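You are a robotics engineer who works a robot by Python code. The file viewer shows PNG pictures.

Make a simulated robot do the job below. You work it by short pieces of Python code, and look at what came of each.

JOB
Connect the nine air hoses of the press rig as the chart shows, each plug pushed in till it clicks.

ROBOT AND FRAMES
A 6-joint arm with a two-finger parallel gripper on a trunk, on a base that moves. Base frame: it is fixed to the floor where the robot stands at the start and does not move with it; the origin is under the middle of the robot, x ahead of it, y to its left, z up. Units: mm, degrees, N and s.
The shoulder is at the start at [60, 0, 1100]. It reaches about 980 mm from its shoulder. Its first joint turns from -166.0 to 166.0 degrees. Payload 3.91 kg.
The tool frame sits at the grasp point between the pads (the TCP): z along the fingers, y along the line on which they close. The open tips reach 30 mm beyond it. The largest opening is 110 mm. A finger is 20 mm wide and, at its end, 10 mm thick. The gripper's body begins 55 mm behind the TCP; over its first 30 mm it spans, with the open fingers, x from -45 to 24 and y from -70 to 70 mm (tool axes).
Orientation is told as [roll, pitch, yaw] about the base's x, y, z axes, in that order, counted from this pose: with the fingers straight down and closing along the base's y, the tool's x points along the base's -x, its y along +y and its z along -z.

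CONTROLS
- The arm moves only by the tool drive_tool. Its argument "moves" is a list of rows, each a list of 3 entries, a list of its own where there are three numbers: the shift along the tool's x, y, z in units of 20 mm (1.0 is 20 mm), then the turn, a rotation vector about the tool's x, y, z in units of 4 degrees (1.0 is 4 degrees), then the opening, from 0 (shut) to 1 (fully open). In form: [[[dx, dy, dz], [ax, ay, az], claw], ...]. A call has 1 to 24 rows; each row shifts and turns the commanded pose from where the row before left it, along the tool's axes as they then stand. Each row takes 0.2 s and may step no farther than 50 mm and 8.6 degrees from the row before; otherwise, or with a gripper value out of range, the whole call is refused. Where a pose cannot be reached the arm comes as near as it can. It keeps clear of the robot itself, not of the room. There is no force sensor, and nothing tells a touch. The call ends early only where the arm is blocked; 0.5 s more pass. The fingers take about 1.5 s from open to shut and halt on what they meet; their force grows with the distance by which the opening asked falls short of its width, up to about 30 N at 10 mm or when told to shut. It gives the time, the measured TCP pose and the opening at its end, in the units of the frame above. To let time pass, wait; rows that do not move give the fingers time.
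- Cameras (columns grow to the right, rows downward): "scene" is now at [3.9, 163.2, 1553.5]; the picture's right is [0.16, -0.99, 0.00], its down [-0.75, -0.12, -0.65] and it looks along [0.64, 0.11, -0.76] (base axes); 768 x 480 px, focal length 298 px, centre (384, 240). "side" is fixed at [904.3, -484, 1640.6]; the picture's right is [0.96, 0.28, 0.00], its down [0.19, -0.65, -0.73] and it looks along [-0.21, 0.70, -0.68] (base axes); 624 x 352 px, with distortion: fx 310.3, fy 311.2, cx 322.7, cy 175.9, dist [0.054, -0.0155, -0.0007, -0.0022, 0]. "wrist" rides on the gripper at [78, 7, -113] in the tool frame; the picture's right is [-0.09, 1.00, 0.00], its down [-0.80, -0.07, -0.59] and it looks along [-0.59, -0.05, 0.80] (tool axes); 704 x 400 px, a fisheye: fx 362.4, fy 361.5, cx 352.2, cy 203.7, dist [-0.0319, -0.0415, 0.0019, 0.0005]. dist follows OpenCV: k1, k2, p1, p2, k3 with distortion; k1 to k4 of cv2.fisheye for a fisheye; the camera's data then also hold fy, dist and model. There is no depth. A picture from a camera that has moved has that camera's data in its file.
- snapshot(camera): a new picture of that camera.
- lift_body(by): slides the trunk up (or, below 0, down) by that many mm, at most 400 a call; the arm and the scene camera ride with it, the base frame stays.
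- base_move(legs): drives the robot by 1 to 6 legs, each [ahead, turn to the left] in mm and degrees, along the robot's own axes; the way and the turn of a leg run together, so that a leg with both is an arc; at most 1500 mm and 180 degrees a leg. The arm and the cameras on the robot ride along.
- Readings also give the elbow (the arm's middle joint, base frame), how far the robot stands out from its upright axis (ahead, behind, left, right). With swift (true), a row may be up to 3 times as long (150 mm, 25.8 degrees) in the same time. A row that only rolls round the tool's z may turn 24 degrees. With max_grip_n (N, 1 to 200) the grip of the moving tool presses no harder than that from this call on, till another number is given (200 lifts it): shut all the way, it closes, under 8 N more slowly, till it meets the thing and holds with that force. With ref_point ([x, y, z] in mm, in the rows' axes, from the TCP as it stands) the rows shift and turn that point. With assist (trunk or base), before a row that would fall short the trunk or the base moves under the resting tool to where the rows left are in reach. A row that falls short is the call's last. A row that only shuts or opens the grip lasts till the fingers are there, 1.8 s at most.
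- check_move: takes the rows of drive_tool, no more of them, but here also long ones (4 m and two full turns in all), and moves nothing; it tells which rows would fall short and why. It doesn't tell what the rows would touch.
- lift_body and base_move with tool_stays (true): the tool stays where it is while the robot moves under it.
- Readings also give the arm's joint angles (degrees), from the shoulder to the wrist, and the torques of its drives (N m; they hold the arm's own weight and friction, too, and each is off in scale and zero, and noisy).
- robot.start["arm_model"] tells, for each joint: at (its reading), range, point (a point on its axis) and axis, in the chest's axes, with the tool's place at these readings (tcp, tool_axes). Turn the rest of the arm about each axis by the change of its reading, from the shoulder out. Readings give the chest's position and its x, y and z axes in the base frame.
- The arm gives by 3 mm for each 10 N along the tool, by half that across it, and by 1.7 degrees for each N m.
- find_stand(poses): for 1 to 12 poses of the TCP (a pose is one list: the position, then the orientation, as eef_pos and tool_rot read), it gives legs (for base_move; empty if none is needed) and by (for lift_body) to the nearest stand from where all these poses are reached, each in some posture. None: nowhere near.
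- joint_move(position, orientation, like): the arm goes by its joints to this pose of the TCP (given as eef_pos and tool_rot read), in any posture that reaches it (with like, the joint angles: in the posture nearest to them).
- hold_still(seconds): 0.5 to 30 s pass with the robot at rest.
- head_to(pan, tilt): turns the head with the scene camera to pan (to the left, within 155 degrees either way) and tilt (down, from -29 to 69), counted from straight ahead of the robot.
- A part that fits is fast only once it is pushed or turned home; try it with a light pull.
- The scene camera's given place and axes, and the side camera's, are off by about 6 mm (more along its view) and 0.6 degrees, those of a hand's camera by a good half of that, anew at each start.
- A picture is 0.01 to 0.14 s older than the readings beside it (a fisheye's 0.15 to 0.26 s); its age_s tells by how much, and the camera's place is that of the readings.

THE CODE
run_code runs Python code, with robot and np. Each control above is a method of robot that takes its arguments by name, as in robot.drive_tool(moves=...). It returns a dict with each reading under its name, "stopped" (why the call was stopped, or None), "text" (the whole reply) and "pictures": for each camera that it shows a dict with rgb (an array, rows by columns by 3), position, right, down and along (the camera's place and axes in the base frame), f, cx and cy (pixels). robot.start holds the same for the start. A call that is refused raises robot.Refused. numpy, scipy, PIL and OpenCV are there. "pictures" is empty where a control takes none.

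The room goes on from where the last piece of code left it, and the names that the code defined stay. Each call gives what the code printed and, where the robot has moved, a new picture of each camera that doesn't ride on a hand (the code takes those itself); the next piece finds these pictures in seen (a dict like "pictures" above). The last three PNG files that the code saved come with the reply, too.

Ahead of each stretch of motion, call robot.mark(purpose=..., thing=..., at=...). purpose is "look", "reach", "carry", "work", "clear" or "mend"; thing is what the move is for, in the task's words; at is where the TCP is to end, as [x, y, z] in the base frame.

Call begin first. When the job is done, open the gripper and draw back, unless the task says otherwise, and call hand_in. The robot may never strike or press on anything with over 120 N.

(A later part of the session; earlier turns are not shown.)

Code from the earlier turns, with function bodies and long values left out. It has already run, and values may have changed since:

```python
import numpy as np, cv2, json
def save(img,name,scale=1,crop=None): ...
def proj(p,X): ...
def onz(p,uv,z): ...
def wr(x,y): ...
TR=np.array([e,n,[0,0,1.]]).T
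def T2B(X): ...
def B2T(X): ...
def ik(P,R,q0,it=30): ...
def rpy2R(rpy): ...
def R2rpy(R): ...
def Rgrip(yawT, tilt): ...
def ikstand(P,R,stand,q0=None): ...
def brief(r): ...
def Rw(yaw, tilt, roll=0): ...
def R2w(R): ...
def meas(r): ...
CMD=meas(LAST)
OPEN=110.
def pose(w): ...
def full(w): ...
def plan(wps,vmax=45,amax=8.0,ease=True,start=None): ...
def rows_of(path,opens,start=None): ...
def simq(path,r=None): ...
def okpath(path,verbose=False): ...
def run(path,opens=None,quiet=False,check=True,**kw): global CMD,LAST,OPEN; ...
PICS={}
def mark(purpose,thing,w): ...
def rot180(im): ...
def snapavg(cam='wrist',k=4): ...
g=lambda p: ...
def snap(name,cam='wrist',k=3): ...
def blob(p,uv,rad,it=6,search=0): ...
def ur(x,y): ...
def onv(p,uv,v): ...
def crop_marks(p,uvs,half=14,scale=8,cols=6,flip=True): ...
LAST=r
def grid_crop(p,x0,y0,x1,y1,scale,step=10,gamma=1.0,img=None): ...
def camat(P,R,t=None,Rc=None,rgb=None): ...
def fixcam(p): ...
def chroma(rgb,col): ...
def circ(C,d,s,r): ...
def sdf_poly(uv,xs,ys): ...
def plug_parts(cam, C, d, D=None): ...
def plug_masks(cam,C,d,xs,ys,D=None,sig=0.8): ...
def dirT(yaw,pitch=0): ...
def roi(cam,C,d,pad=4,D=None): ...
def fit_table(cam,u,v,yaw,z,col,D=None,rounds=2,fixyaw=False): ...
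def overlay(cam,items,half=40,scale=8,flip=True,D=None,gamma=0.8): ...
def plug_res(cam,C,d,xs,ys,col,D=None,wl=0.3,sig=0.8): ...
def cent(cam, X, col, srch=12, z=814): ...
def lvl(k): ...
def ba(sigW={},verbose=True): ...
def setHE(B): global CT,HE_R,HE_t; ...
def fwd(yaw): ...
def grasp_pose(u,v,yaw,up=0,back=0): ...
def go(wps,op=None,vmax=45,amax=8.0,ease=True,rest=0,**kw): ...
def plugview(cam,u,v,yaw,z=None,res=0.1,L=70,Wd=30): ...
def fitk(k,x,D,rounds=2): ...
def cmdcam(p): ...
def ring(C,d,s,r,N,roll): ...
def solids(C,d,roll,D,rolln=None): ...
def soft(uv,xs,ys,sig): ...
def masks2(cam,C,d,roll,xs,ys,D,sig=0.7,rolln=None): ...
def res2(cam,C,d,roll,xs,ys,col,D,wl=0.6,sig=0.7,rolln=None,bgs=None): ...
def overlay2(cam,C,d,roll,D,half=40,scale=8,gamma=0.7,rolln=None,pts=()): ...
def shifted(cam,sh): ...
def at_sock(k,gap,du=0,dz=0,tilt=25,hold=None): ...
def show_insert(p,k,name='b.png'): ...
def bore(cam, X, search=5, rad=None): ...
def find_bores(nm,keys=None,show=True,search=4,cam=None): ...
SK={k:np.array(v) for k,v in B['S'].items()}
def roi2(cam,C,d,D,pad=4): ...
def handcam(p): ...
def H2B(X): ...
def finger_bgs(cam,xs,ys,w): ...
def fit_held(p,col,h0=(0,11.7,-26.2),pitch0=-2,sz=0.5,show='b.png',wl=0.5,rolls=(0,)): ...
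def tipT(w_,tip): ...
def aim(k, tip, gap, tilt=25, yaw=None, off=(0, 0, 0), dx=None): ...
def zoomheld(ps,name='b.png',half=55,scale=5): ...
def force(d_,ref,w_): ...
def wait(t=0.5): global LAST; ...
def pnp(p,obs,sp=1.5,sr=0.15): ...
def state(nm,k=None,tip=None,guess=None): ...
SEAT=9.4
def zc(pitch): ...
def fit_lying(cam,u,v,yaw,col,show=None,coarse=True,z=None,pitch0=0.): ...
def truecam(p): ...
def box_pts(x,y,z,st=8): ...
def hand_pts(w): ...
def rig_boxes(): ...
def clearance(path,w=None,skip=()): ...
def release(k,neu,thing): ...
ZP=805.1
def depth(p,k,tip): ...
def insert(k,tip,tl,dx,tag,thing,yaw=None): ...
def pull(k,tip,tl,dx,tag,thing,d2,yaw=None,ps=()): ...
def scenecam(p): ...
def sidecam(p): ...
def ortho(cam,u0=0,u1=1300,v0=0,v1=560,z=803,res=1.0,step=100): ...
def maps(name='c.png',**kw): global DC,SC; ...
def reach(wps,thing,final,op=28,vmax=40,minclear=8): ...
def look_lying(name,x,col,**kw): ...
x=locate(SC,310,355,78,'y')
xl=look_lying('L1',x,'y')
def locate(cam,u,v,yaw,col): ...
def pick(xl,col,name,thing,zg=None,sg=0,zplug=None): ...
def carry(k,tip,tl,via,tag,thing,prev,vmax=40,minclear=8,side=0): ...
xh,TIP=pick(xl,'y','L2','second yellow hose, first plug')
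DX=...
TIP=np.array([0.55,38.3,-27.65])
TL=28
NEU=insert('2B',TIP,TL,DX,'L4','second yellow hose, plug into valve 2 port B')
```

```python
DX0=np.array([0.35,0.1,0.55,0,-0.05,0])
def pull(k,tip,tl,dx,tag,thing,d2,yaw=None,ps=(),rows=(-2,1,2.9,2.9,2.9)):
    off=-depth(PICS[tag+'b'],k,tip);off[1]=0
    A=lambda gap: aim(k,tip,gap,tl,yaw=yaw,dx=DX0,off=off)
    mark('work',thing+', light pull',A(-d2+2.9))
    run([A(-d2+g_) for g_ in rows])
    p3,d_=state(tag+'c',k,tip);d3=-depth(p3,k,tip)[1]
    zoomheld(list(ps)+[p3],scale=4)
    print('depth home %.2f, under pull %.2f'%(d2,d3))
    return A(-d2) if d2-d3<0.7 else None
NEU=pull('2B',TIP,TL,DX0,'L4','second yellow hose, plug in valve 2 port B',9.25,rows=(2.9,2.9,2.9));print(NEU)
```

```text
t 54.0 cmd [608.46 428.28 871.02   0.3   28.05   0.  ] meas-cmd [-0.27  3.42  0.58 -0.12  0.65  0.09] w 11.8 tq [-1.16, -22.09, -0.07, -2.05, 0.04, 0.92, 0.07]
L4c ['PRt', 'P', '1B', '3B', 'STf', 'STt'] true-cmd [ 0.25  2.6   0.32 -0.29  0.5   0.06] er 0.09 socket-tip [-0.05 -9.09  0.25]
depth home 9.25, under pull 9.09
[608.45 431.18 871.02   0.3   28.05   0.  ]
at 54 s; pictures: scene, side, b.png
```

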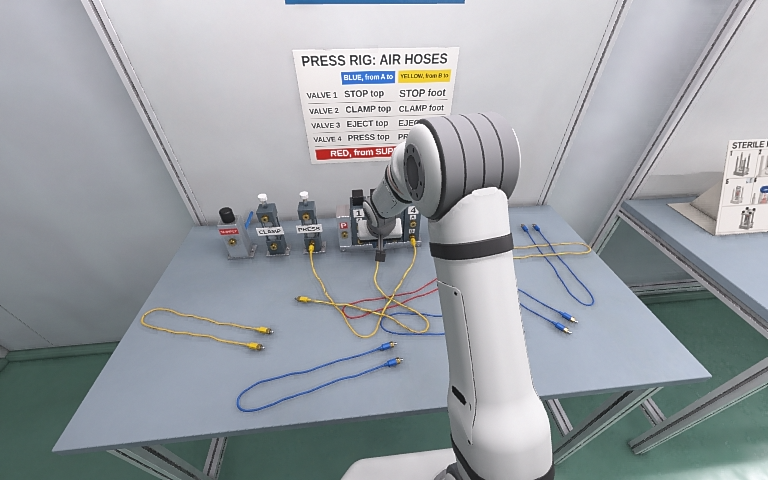

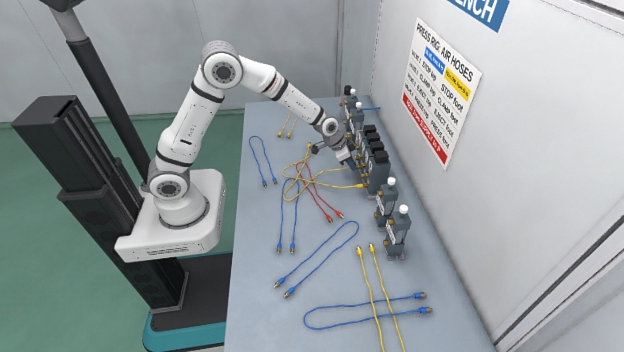

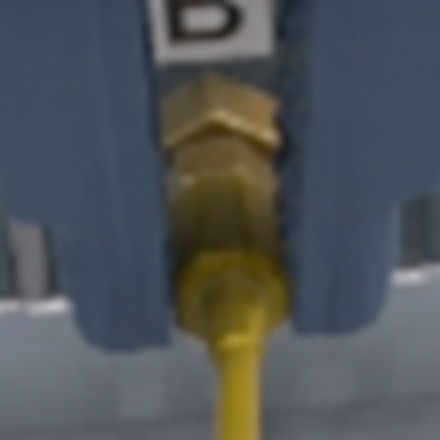

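```python
def pick(xl,col,name,thing,zg=None,sg=0,zplug=None):
    G=grasp_pose(*xl[:3],back=sg)-DX0*[1,1,0,0,0,0]
    if zg is not None: G[2]=zg
    print('clear',clearance([G]))
    mark('reach',thing,G)
    path=plan([G],vmax=14);run(path+[G,G],[OPEN]*len(path)+[0,0])
    p,d_=state(name);zt=0.5*(G[2]+0.6)+0.5*p['true'][2];cz=(zplug or zc(xl[3]))-zt
    x,tip=fit_held(p,col,h0=(0.2,12.0+sg,cz),pitch0=xl[3]-0.3,sz=0.15,rolls=(0,25),show='b.png')
    # slide along the ray so that the height agrees with the pitch, and with the place where it lay
    o=TR.T@handcam(p)['position'];rayd=(x[:3]-o)/(x[1]-o[1])
    cz2=(zplug or zc(0.5*(xl[3]+x[4])))-zt;s1=(cz2-x[2])/rayd[2]
    s2=(np.array(xl[:2])-0.5*(p['true'][:2]+G[:2]+DX0[:2]))@fwd(G[3])[:2]-x[1]
    sft=0.65*s1+0.35*s2;tip=tip+sft*rayd;tip[0]=0.5
    print('range shifts %.1f %.1f'%(s1,s2),'tip',tip)
    return x,tip
x=locate(SC,396,296,75,'y')
release('2B',NEU,'second yellow hose, plug in valve 2 port B')
reach([NEU+[0,-16,26,0,0,0],[520,345,910,36,25],grasp_pose(*x,up=28,back=8)],'second yellow hose, second plug',grasp_pose(*x))
xl=look_lying('M1',x,'y')
```

```text
located [401.7  292.24  75.  ]
clear ([('plug2B', 29.0), ('2A', 43.2), ('1A', 47.0)], 28.6) rows 12
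t 57.8 cmd [420.63 287.17 859.    75.    25.     0.  ] meas-cmd [ 0.78 -0.39 -0.9   0.19  0.   -0.09] w 28.0 tq [-0.25, -21.33, 0.13, -4.51, 0.21, -0.04, 0.04]
M1 [] true-cmd [ 0.78 -0.39 -0.9   0.19  0.   -0.09] er 9.00 
lying [400.44 290.7   75.13  -8.33  36.04  47.93] rms 11.4
at 58 s; pictures: scene, side, b.png, a.png
```

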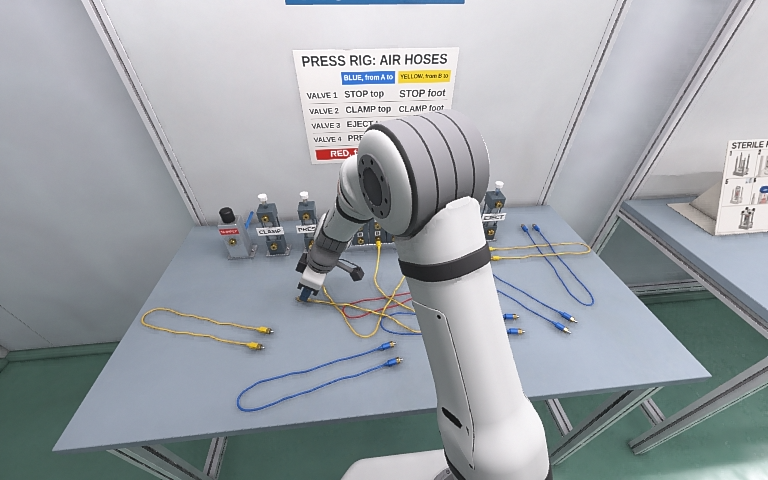

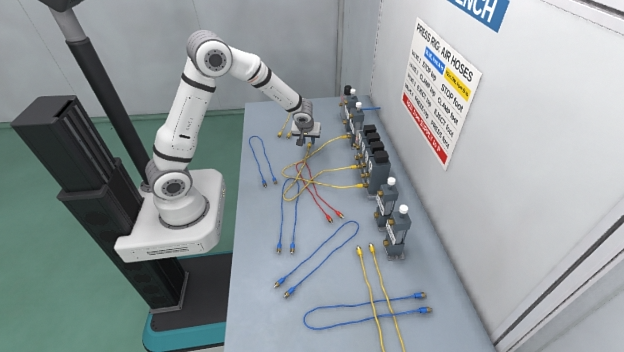

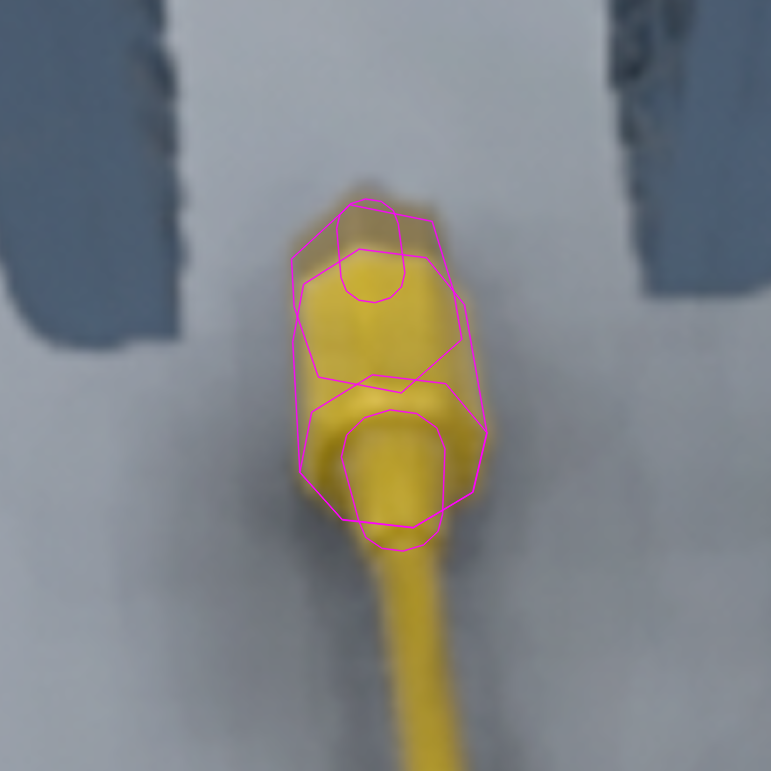

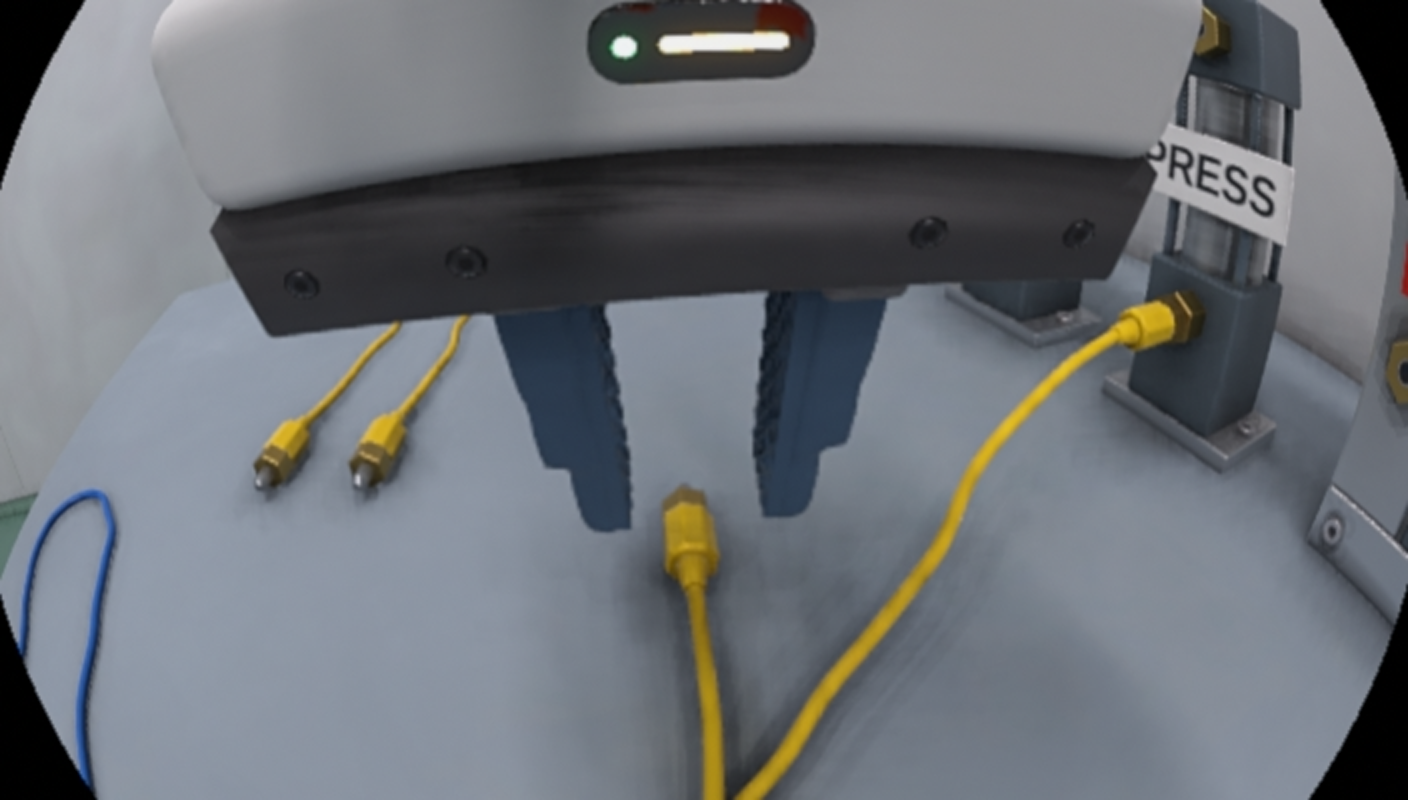

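```python
xl=fit_lying(truecam(PICS['M1']),*xl[:3],'y',coarse=False,pitch0=0.);xl[3]=max(xl[3],-3)
xh,TIP=pick(xl,'y','M2','second yellow hose, second plug');TL=25-xh[4]
if LAST['gripper_width']>11 and abs(xh[4])<9:
    DX=carry('CLf',TIP,TL,[CMD+[-10,4,30,-8,0,0],[335,345,888,28,25]],'M3','second yellow hose, plug to CLAMP foot','M2',side=5)
```

```text
lying [399.35 291.06  75.37  -2.99  36.16  48.15] rms 12.0
clear ([('plugPRf', 81.5), ('PRf', 111.6), ('PRlab', 111.6)], 0.6)
t 59.9 cmd [410.23 288.03 831.    75.37  25.     0.  ] meas-cmd [0.12 0.   0.1  0.16 0.   0.  ] w 12.2 tq [-0.49, -21.37, -0.12, -4.22, 0.14, -0.1, -0.04]
M2 [] true-cmd [0.12 0.   0.1  0.16 0.   0.  ] er 9.00 
held: C [  0.09  11.83 -25.57] yaw,pitch [-0.02 -3.97] roll [-13.63  -9.62] tip [  0.1   37.27 -27.33] rms 8.6
range shifts -0.2 -0.3 tip [  0.5   37.05 -27.17]
clear ([('CLf', 22.5), ('CL', 31.5), ('CLt', 32.9)], 35.1) seated ([('CLf', 6.1), ('CL', 15.1), ('CLt', 16.5)], 40.8) rows 12
t 62.8 cmd [302.28 414.52 870.91   0.3   28.97   0.  ] meas-cmd [ 2.01  1.75 -0.61  0.08  0.23 -0.09] w 12.3 tq [-0.76, -28.94, -0.09, -5.6, -0.22, -0.33, 0.01]
M3 ['SUP', 'P', '1B', '1A', '2A'] true-cmd [ 1.73 -0.5  -0.76  0.04  0.17 -0.12] er 0.09 socket-tip [-1.79  7.42  0.64]
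bore seen-expected [-0.32  0.1 ]
at 63 s; pictures: scene, side, b.png, a.png, c.png
```

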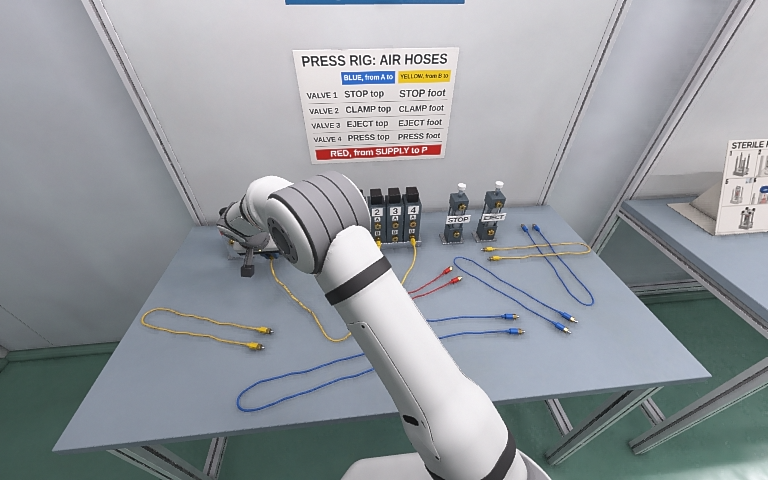

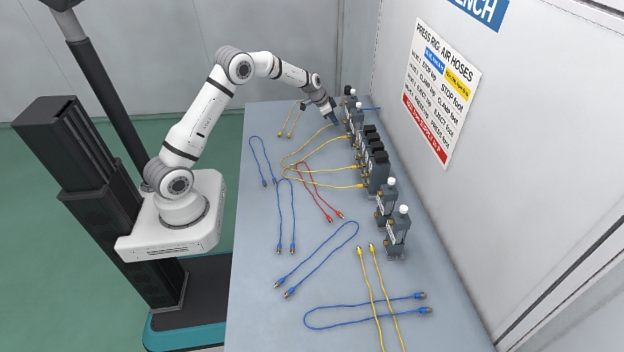

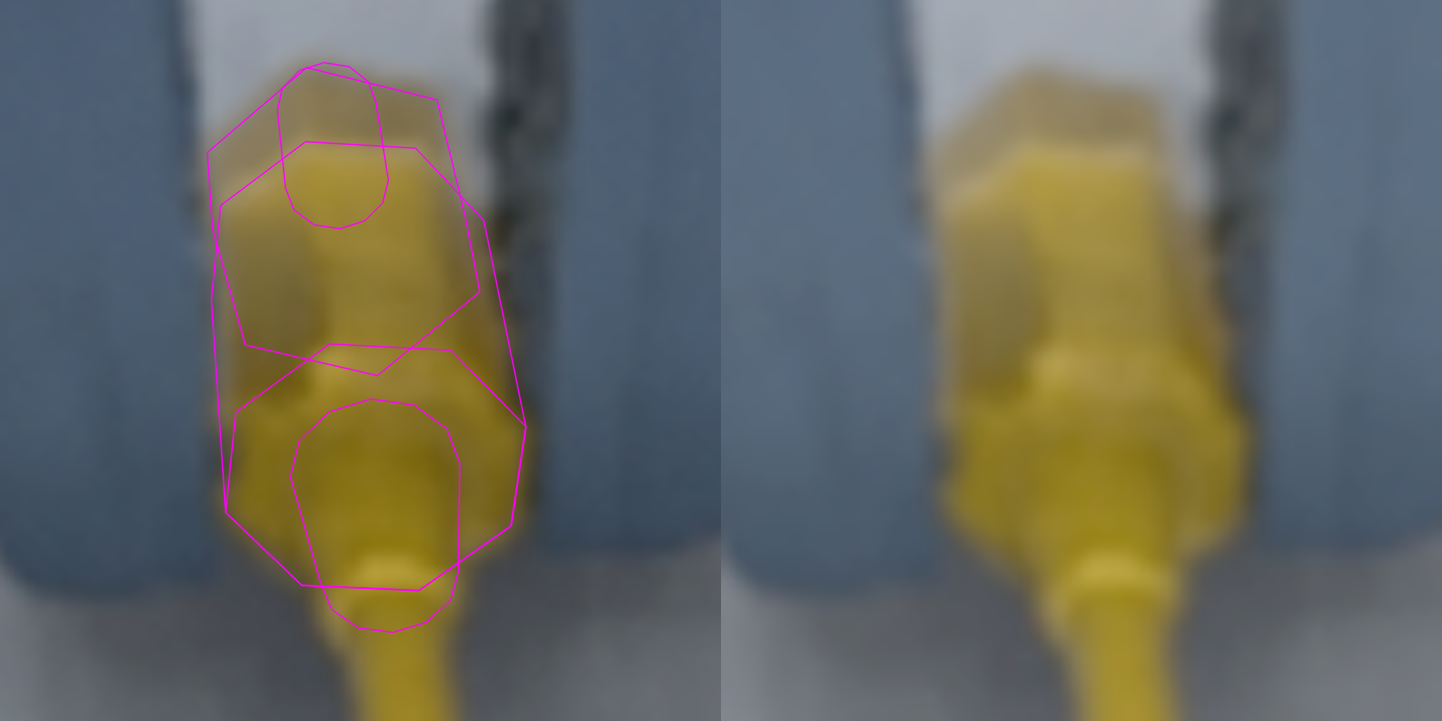

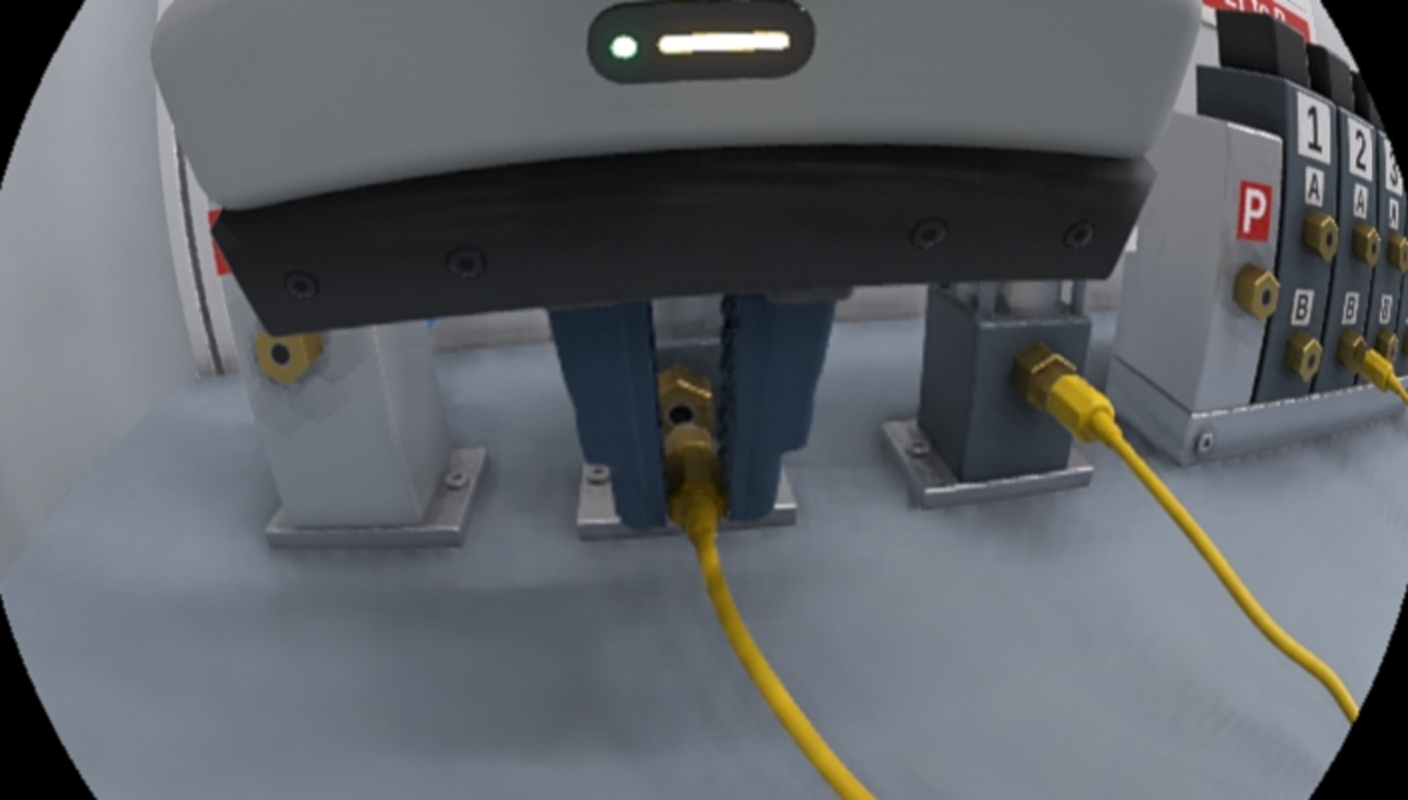

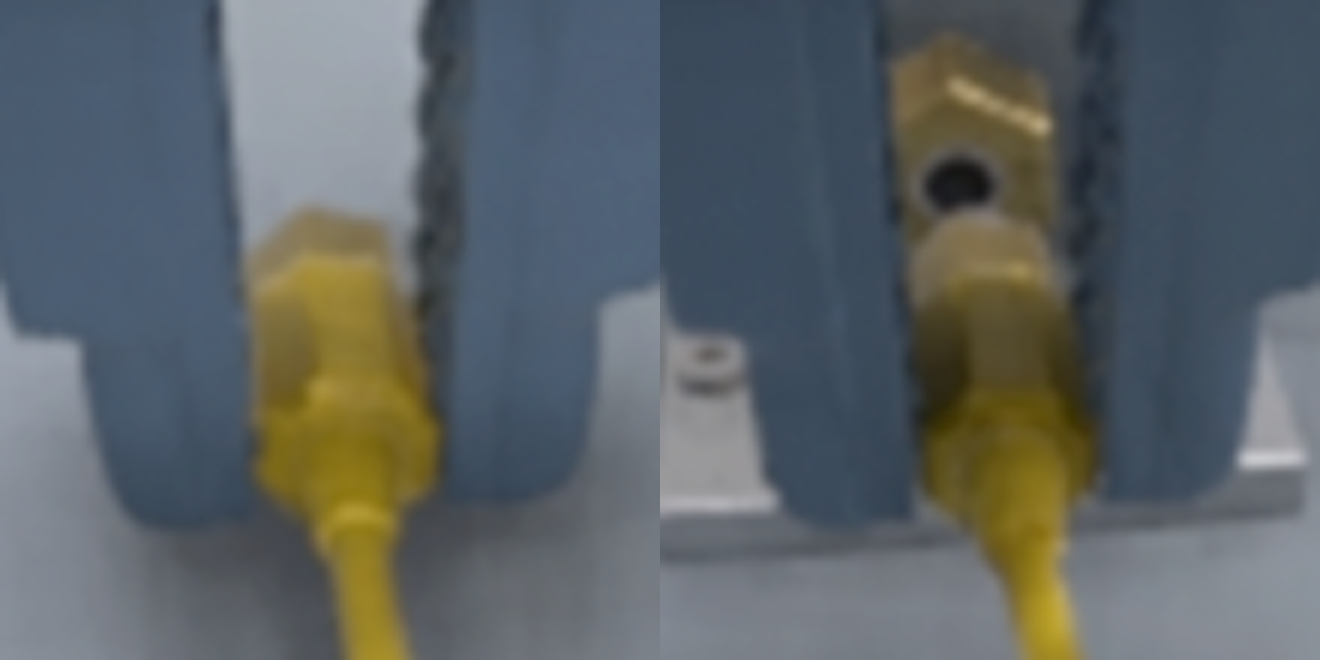

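```python
def blend(dx): return 0.3*dx+0.7*DX0
TIP=TIP+[0,-0.3,-0.5]
NEU=insert('CLf',TIP,TL,blend(DX),'M4','second yellow hose, plug into CLAMP foot');print(NEU)
maps()
```

```text
M4a ['SUP', 'P', '1B', '1A', '2A'] true-cmd [ 1.29 -6.   -0.21 -0.1  -0.25 -0.27] er 0.06 socket-tip [-0.66 -1.97  0.54]
t 65.0 cmd [301.39 439.26 871.27   0.29  28.95   0.04] meas-cmd [ 1.79 -7.46  1.63 -0.25 -1.05 -0.21] w 12.2 tq [4.71, -31.81, 0.05, -10.83, -1.45, -2.37, -0.1]
M4b ['SUP', 'P', '1B', '1A', '2A'] true-cmd [ 1.27 -8.47  0.53 -0.24 -1.11 -0.15] er 0.08 socket-tip [-0.63 -8.5   0.38]
t 66.1 cmd [302.49 427.29 870.5    0.3   29.02   0.  ] meas-cmd [-0.19  2.82  1.   -0.02  0.58  0.26] w 12.2 tq [-4.61, -27.11, 0.02, -3.81, 0.51, 0.36, -0.02]
M4c ['SUP', 'P', '1B', '1A', '2A'] true-cmd [ 0.36  2.53  0.28 -0.13  0.5   0.18] er 0.12 socket-tip [-0.62 -8.27  0.28]
depth home 8.50, under pull 8.27
[302.48 430.19 870.5    0.3   29.02   0.  ]
at 66 s; pictures: scene, side, b.png, c.png
```

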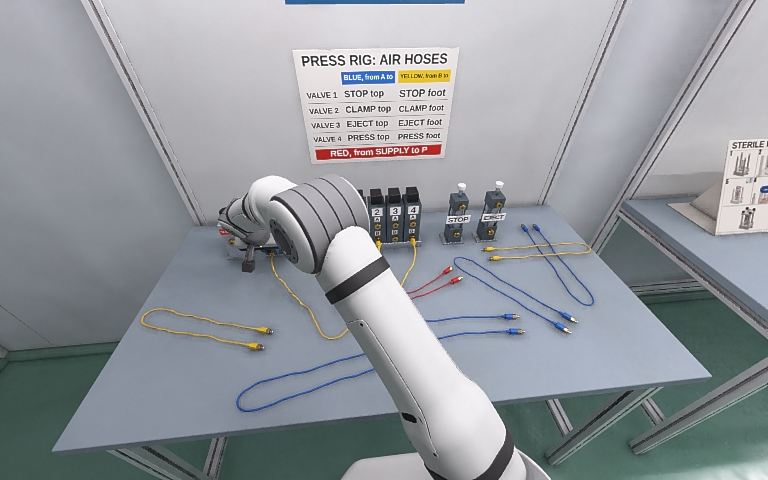

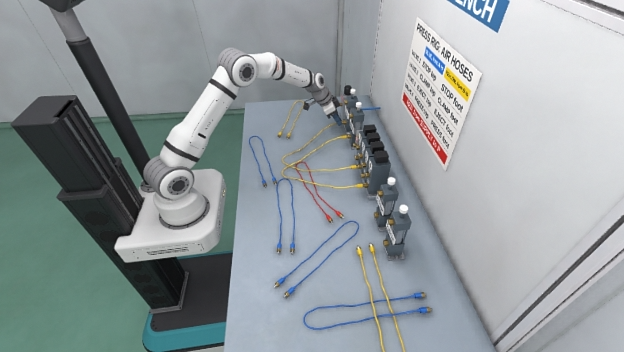

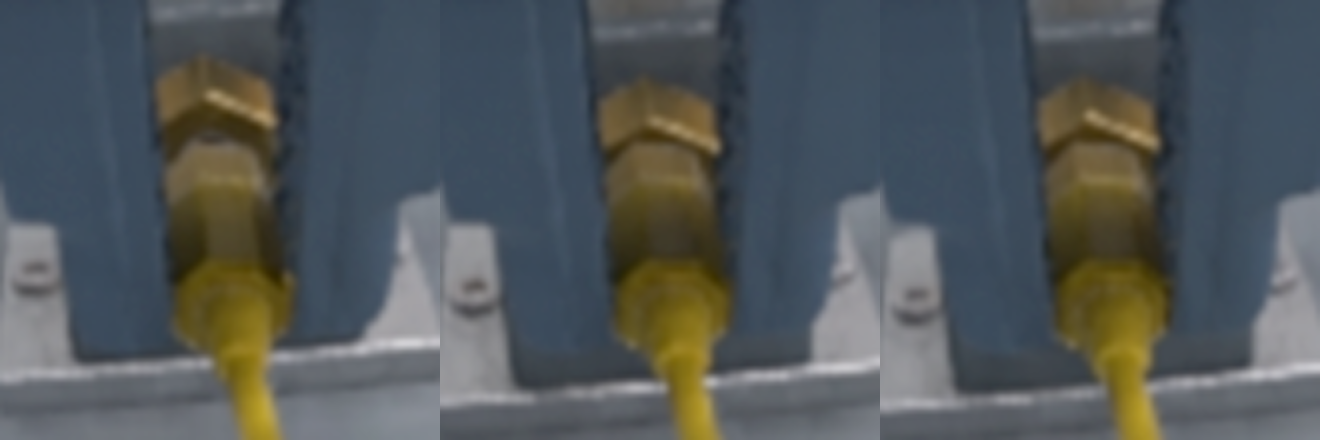

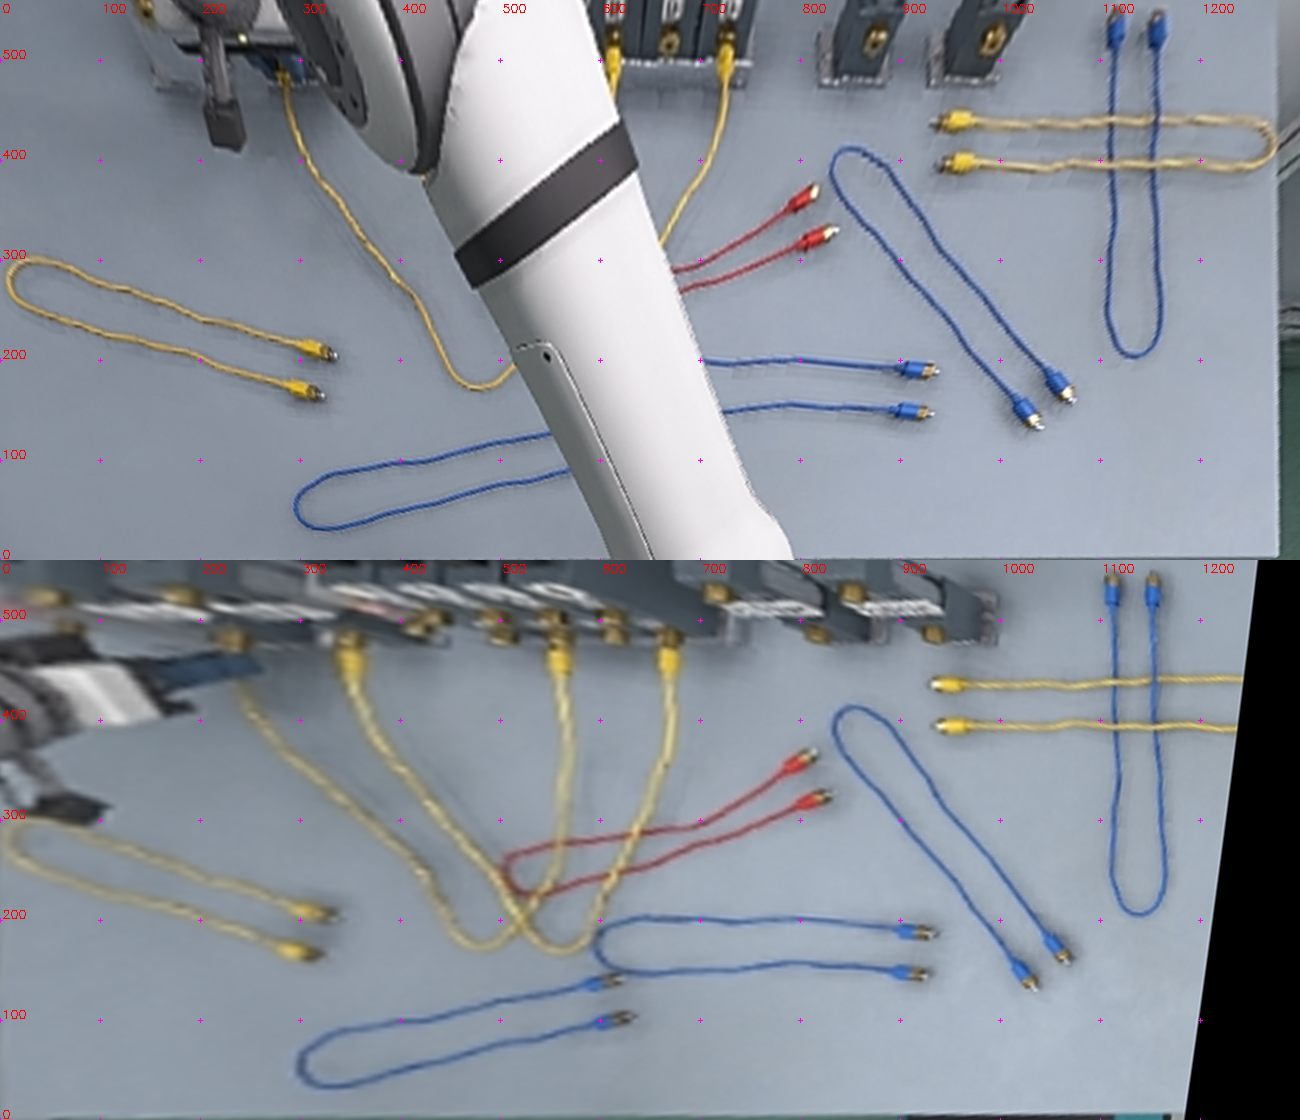

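```python
x=locate(SC,800,360,-55,'r')
release('CLf',NEU,'second yellow hose, plug in CLAMP foot')
reach([NEU+[0,-16,26,0,0,0],[400,372,925,-8,25],[640,340,915,-38,25],grasp_pose(*x,up=28,back=8)],'red hose, first plug',grasp_pose(*x),vmax=45)
xl=look_lying('N1',x,'r')
```

```text
located [798.92 356.42 -55.  ]
clear ([('plugCLf', 36.1), ('CLlab', 47.1), ('CL', 50.1)], 28.6) rows 14
t 70.3 cmd [782.86 345.18 859.   -55.    25.     0.  ] meas-cmd [ 3.24 -1.59 -1.2   0.37 -0.3   0.09] w 27.9 tq [-0.99, -20.58, 0.01, -4.31, -0.19, 0.04, 0.03]
N1 ['3B', '4A'] true-cmd [ 1.35 -0.2  -0.9   0.37 -0.36  0.17] er 0.03 
lying [799.35 356.65 -56.64  -0.     4.69   4.46] rms 10.1
at 70 s; pictures: scene, side, b.png, a.png
```

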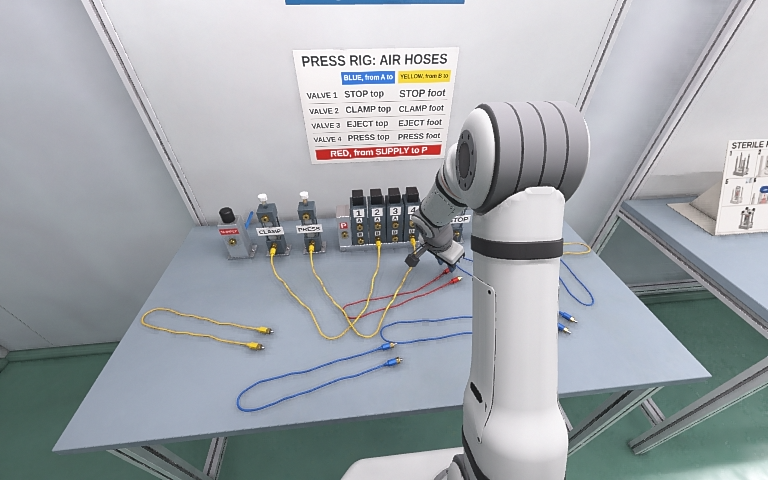

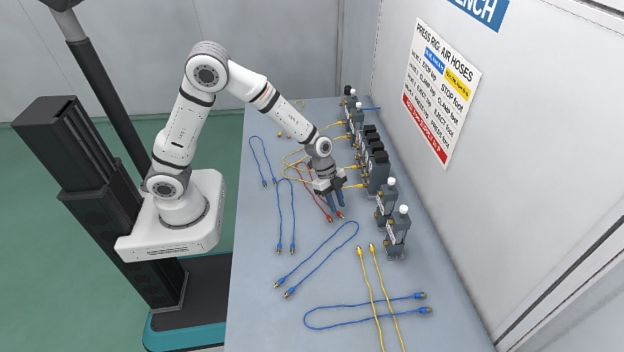

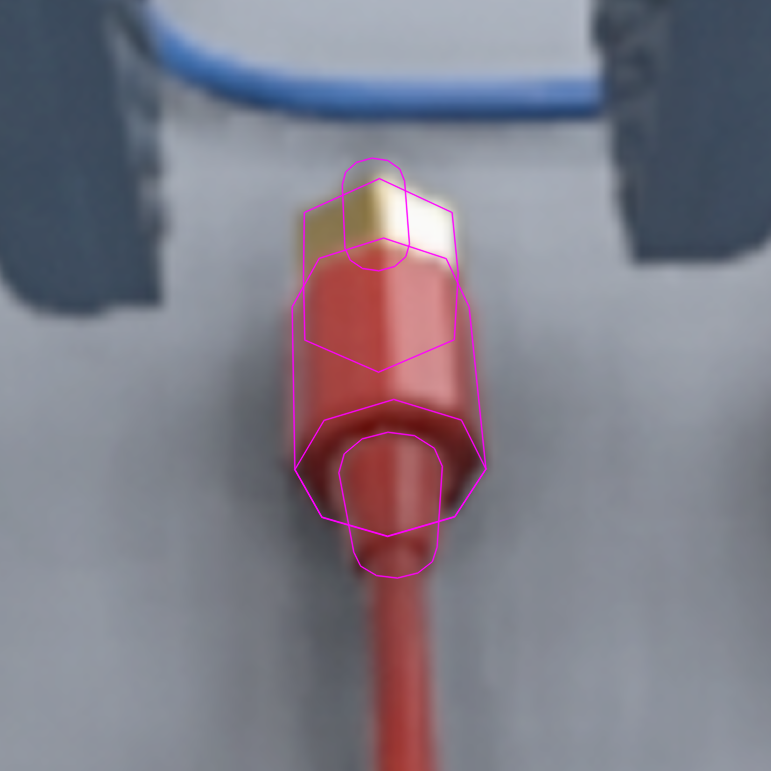

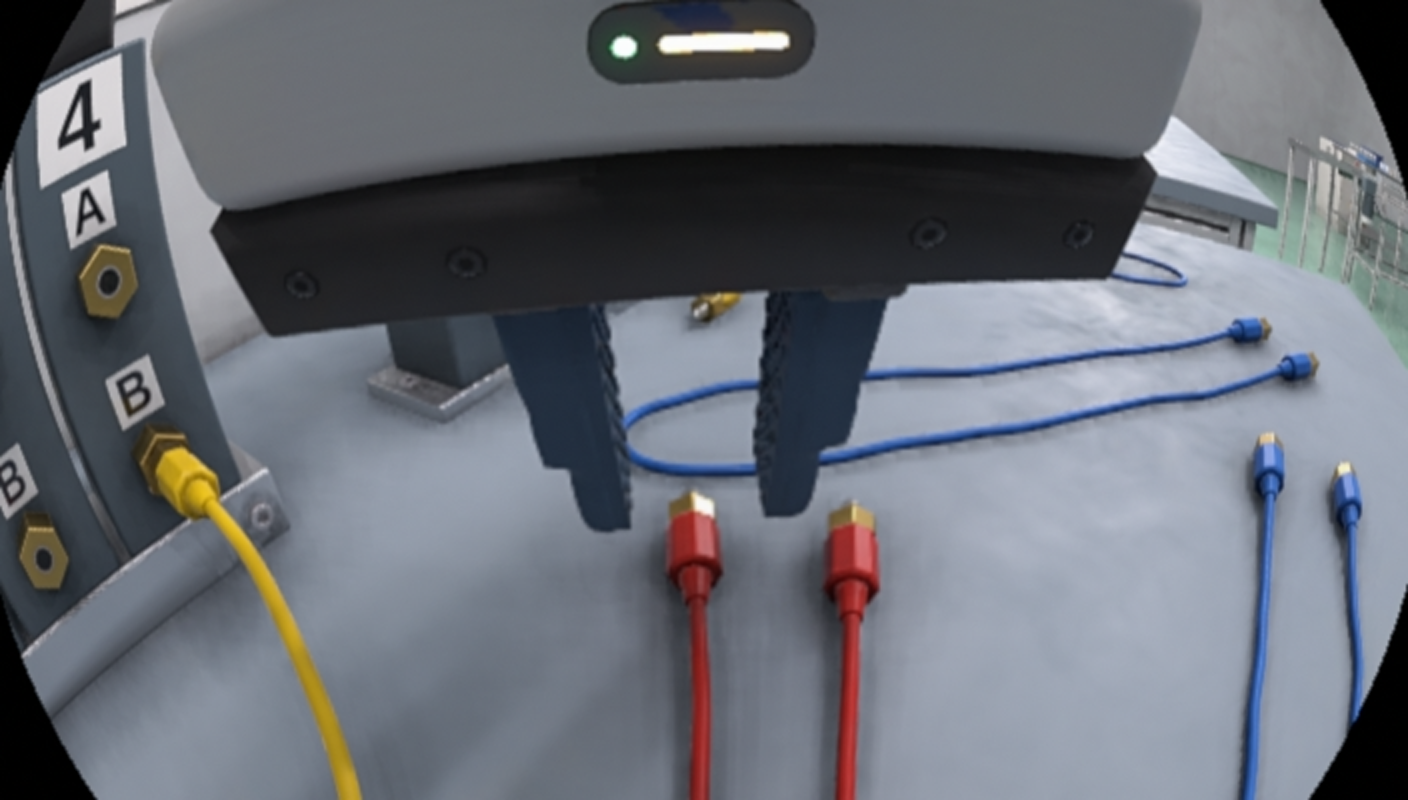

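```python
xh,TIP=pick(xl,'r','N2','red hose, first plug');TL=25-xh[4]
if LAST['gripper_width']>11 and abs(xh[4])<9:
    DX=carry('P',TIP,TL,[CMD+[-8,-4,40,4,0,0],[650,345,935,-24,25]],'N3','red hose, plug to port P','N2',side=12)
```

```text
clear ([('plug4B', 43.9), ('4A', 60.9), ('valves', 66.9)], 0.6)
t 72.4 cmd [789.31 350.17 831.   -56.64  25.     0.  ] meas-cmd [ 0.53 -0.48 -0.2  -0.15 -0.1   0.18] w 12.5 tq [-0.87, -20.94, 0.01, -4.16, -0.12, -0.03, -0.04]
N2 ['4A'] true-cmd [-1.54 -0.24  0.62 -0.09 -0.07  0.2 ] er 0.02 
held: C [  0.37  12.57 -26.52] yaw,pitch [-0.25  0.2 ] roll [4.72 1.83] tip [  0.49  38.07 -26.43] rms 8.8
range shifts -0.0 -0.1 tip [  0.5   38.01 -26.39]
clear ([('P', 23.2), ('valves', 35.9), ('1A', 37.9)], 53.6) seated ([('P', 6.8), ('valves', 19.5), ('1A', 26.8)], 69.3) rows 11
t 75.1 cmd [511.03 416.36 899.78   0.3   24.8    0.  ] meas-cmd [ 0.68 -0.38 -1.58 -0.07  0.    0.  ] w 12.5 tq [-0.6, -23.63, -0.04, -5.37, -0.13, -0.43, 0.06]
N3 ['CLt', '1B', '3B', '3A', '4A', 'STf'] true-cmd [ 1.04 -1.46 -1.77 -0.09 -0.13 -0.09] er 0.15 socket-tip [-1.18  8.53  1.86]
bore seen-expected [ 0.03 -0.12]
at 75 s; pictures: scene, side, b.png, a.png, c.png
```

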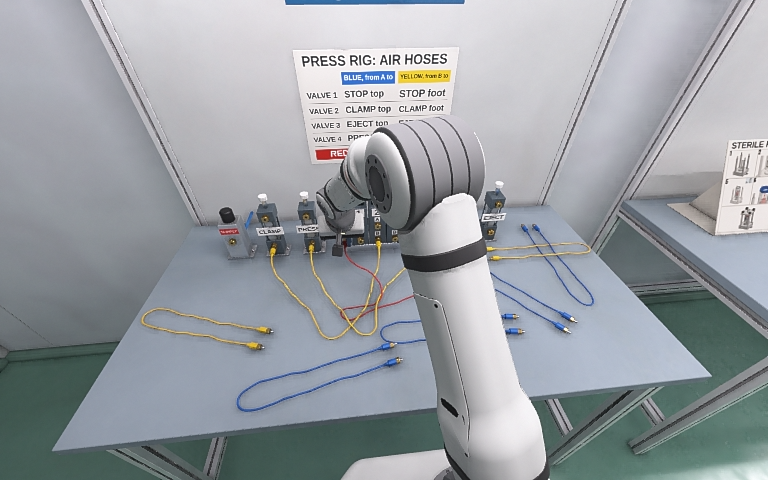

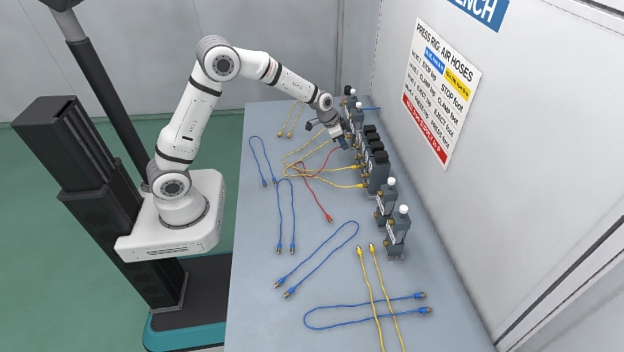

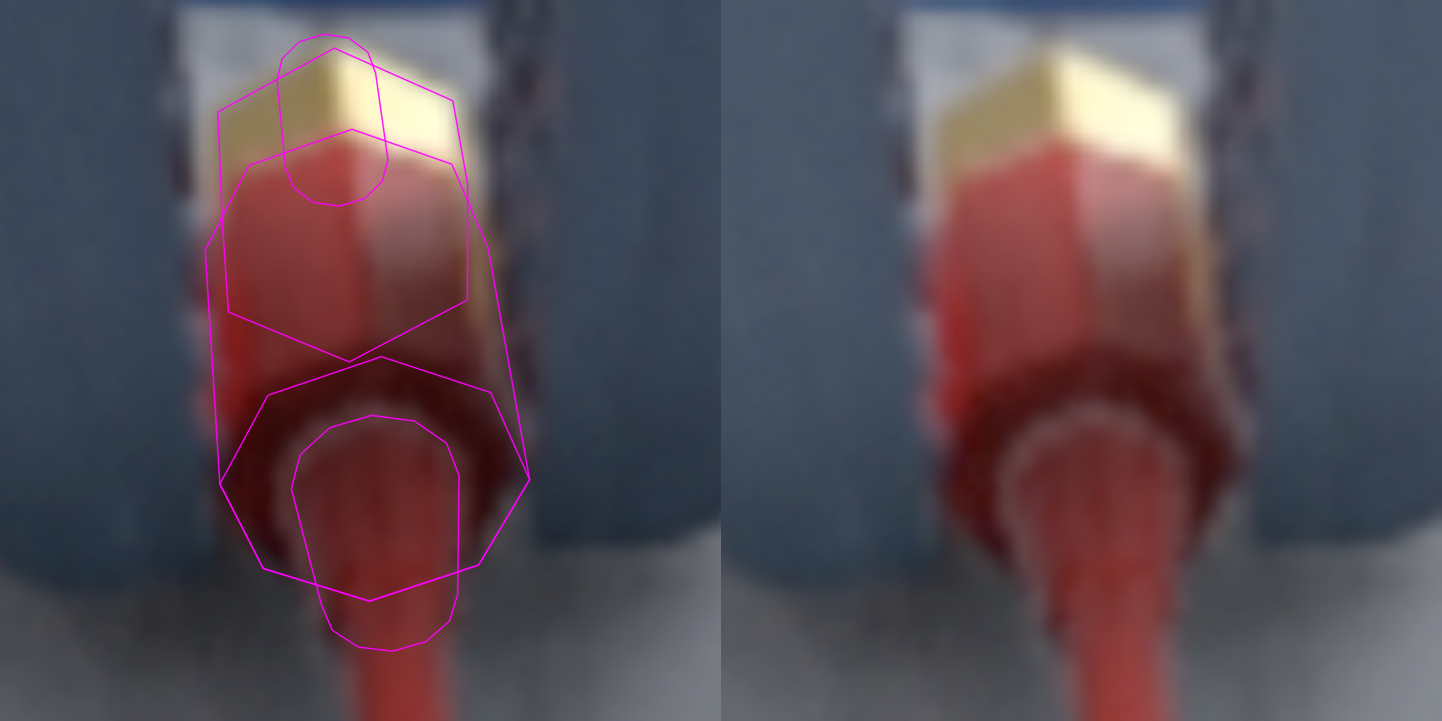

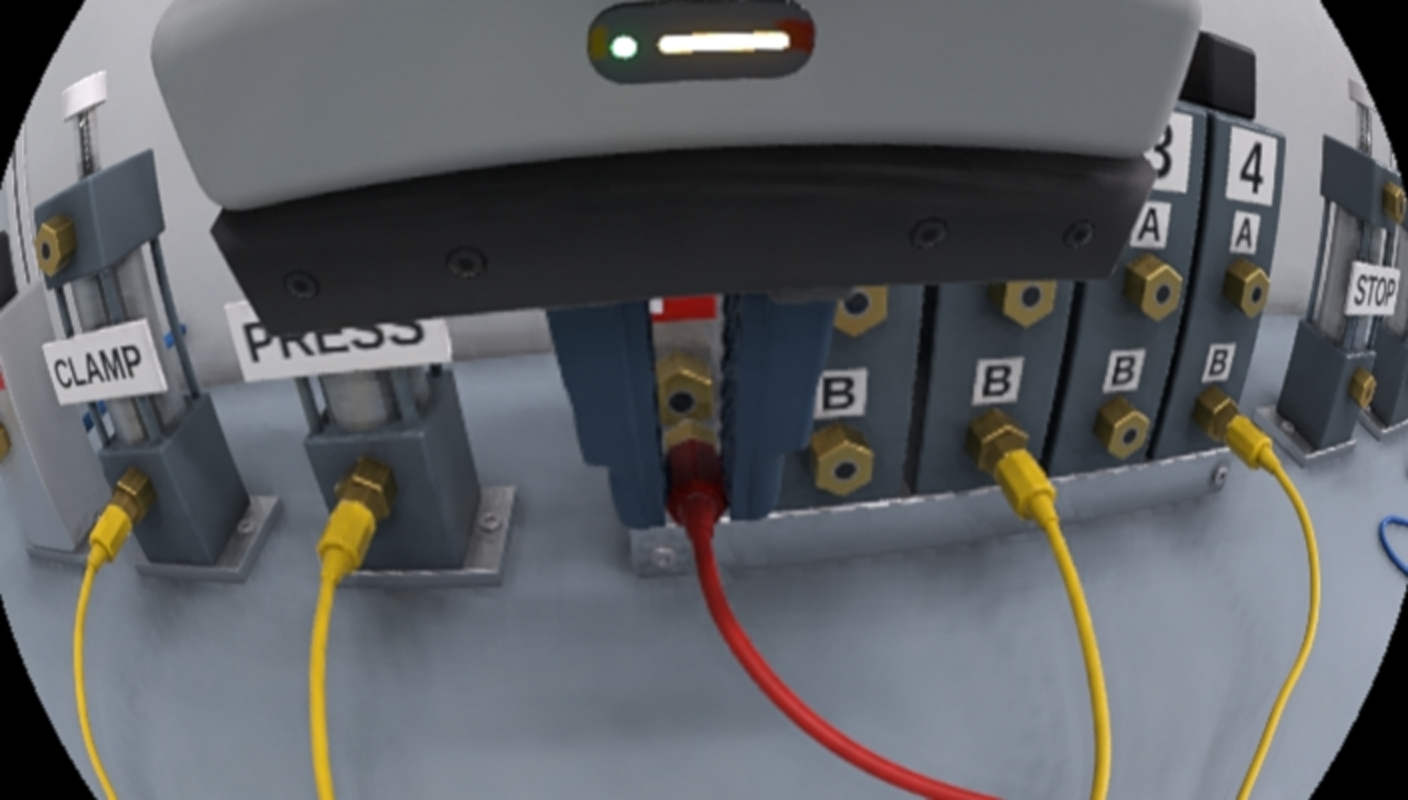

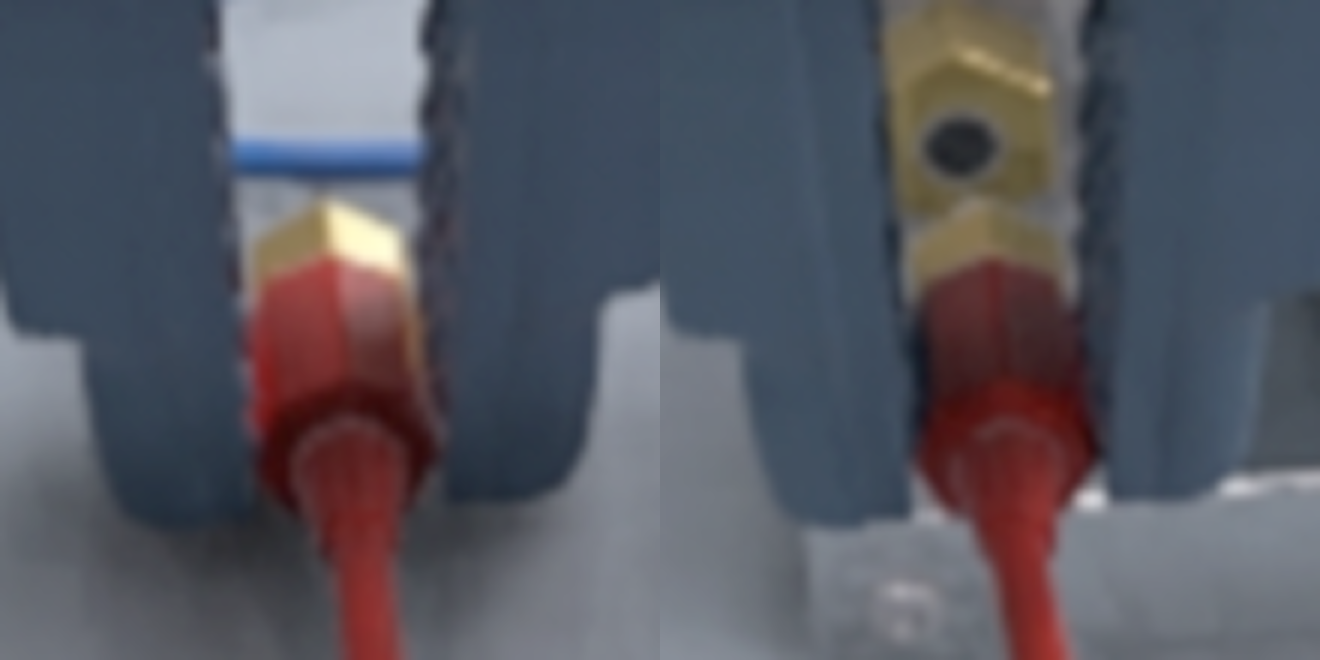

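```python
TIP=TIP+[0.15,0,-0.3]
NEU=insert('P',TIP,TL,blend(DX),'N4','red hose, plug into port P');print(NEU)
maps()
```

```text
N4a ['CLt', '1B', '3B', '1A', '2A', '3A', '4A'] true-cmd [ 1.   -5.39 -0.02 -0.07 -0.61 -0.09] er 0.11 socket-tip [-0.46 -2.73  0.22]
t 77.3 cmd [510.19 441.13 900.22   0.33  24.87   0.03] meas-cmd [ 0.84 -8.4   0.38 -0.08 -1.17 -0.21] w 12.4 tq [3.94, -27.56, 0.01, -11.86, -0.95, -2.91, 0.03]
N4b ['CLt', '1B', '3B', '1A', '2A', '3A', '4A'] true-cmd [ 0.99 -7.61  0.27 -0.08 -1.32 -0.13] er 0.07 socket-tip [-0.43 -9.56  0.4 ]
t 78.4 cmd [510.88 429.93 899.13   0.3   24.85   0.  ] meas-cmd [ 0.29  3.84 -0.03  0.06  0.55  0.27] w 12.4 tq [-0.2, -22.51, 0.04, -2.44, 0.1, 1.34, 0.11]
N4c ['CLt', '1B', '3B', '1A', '2A', '3A', '4A'] true-cmd [0.42 2.74 0.46 0.01 0.36 0.12] er 0.12 socket-tip [-0.39 -9.5   0.21]
depth home 9.56, under pull 9.50
[510.87 432.83 899.13   0.3   24.85   0.  ]
at 78 s; pictures: scene, side, b.png, c.png
```

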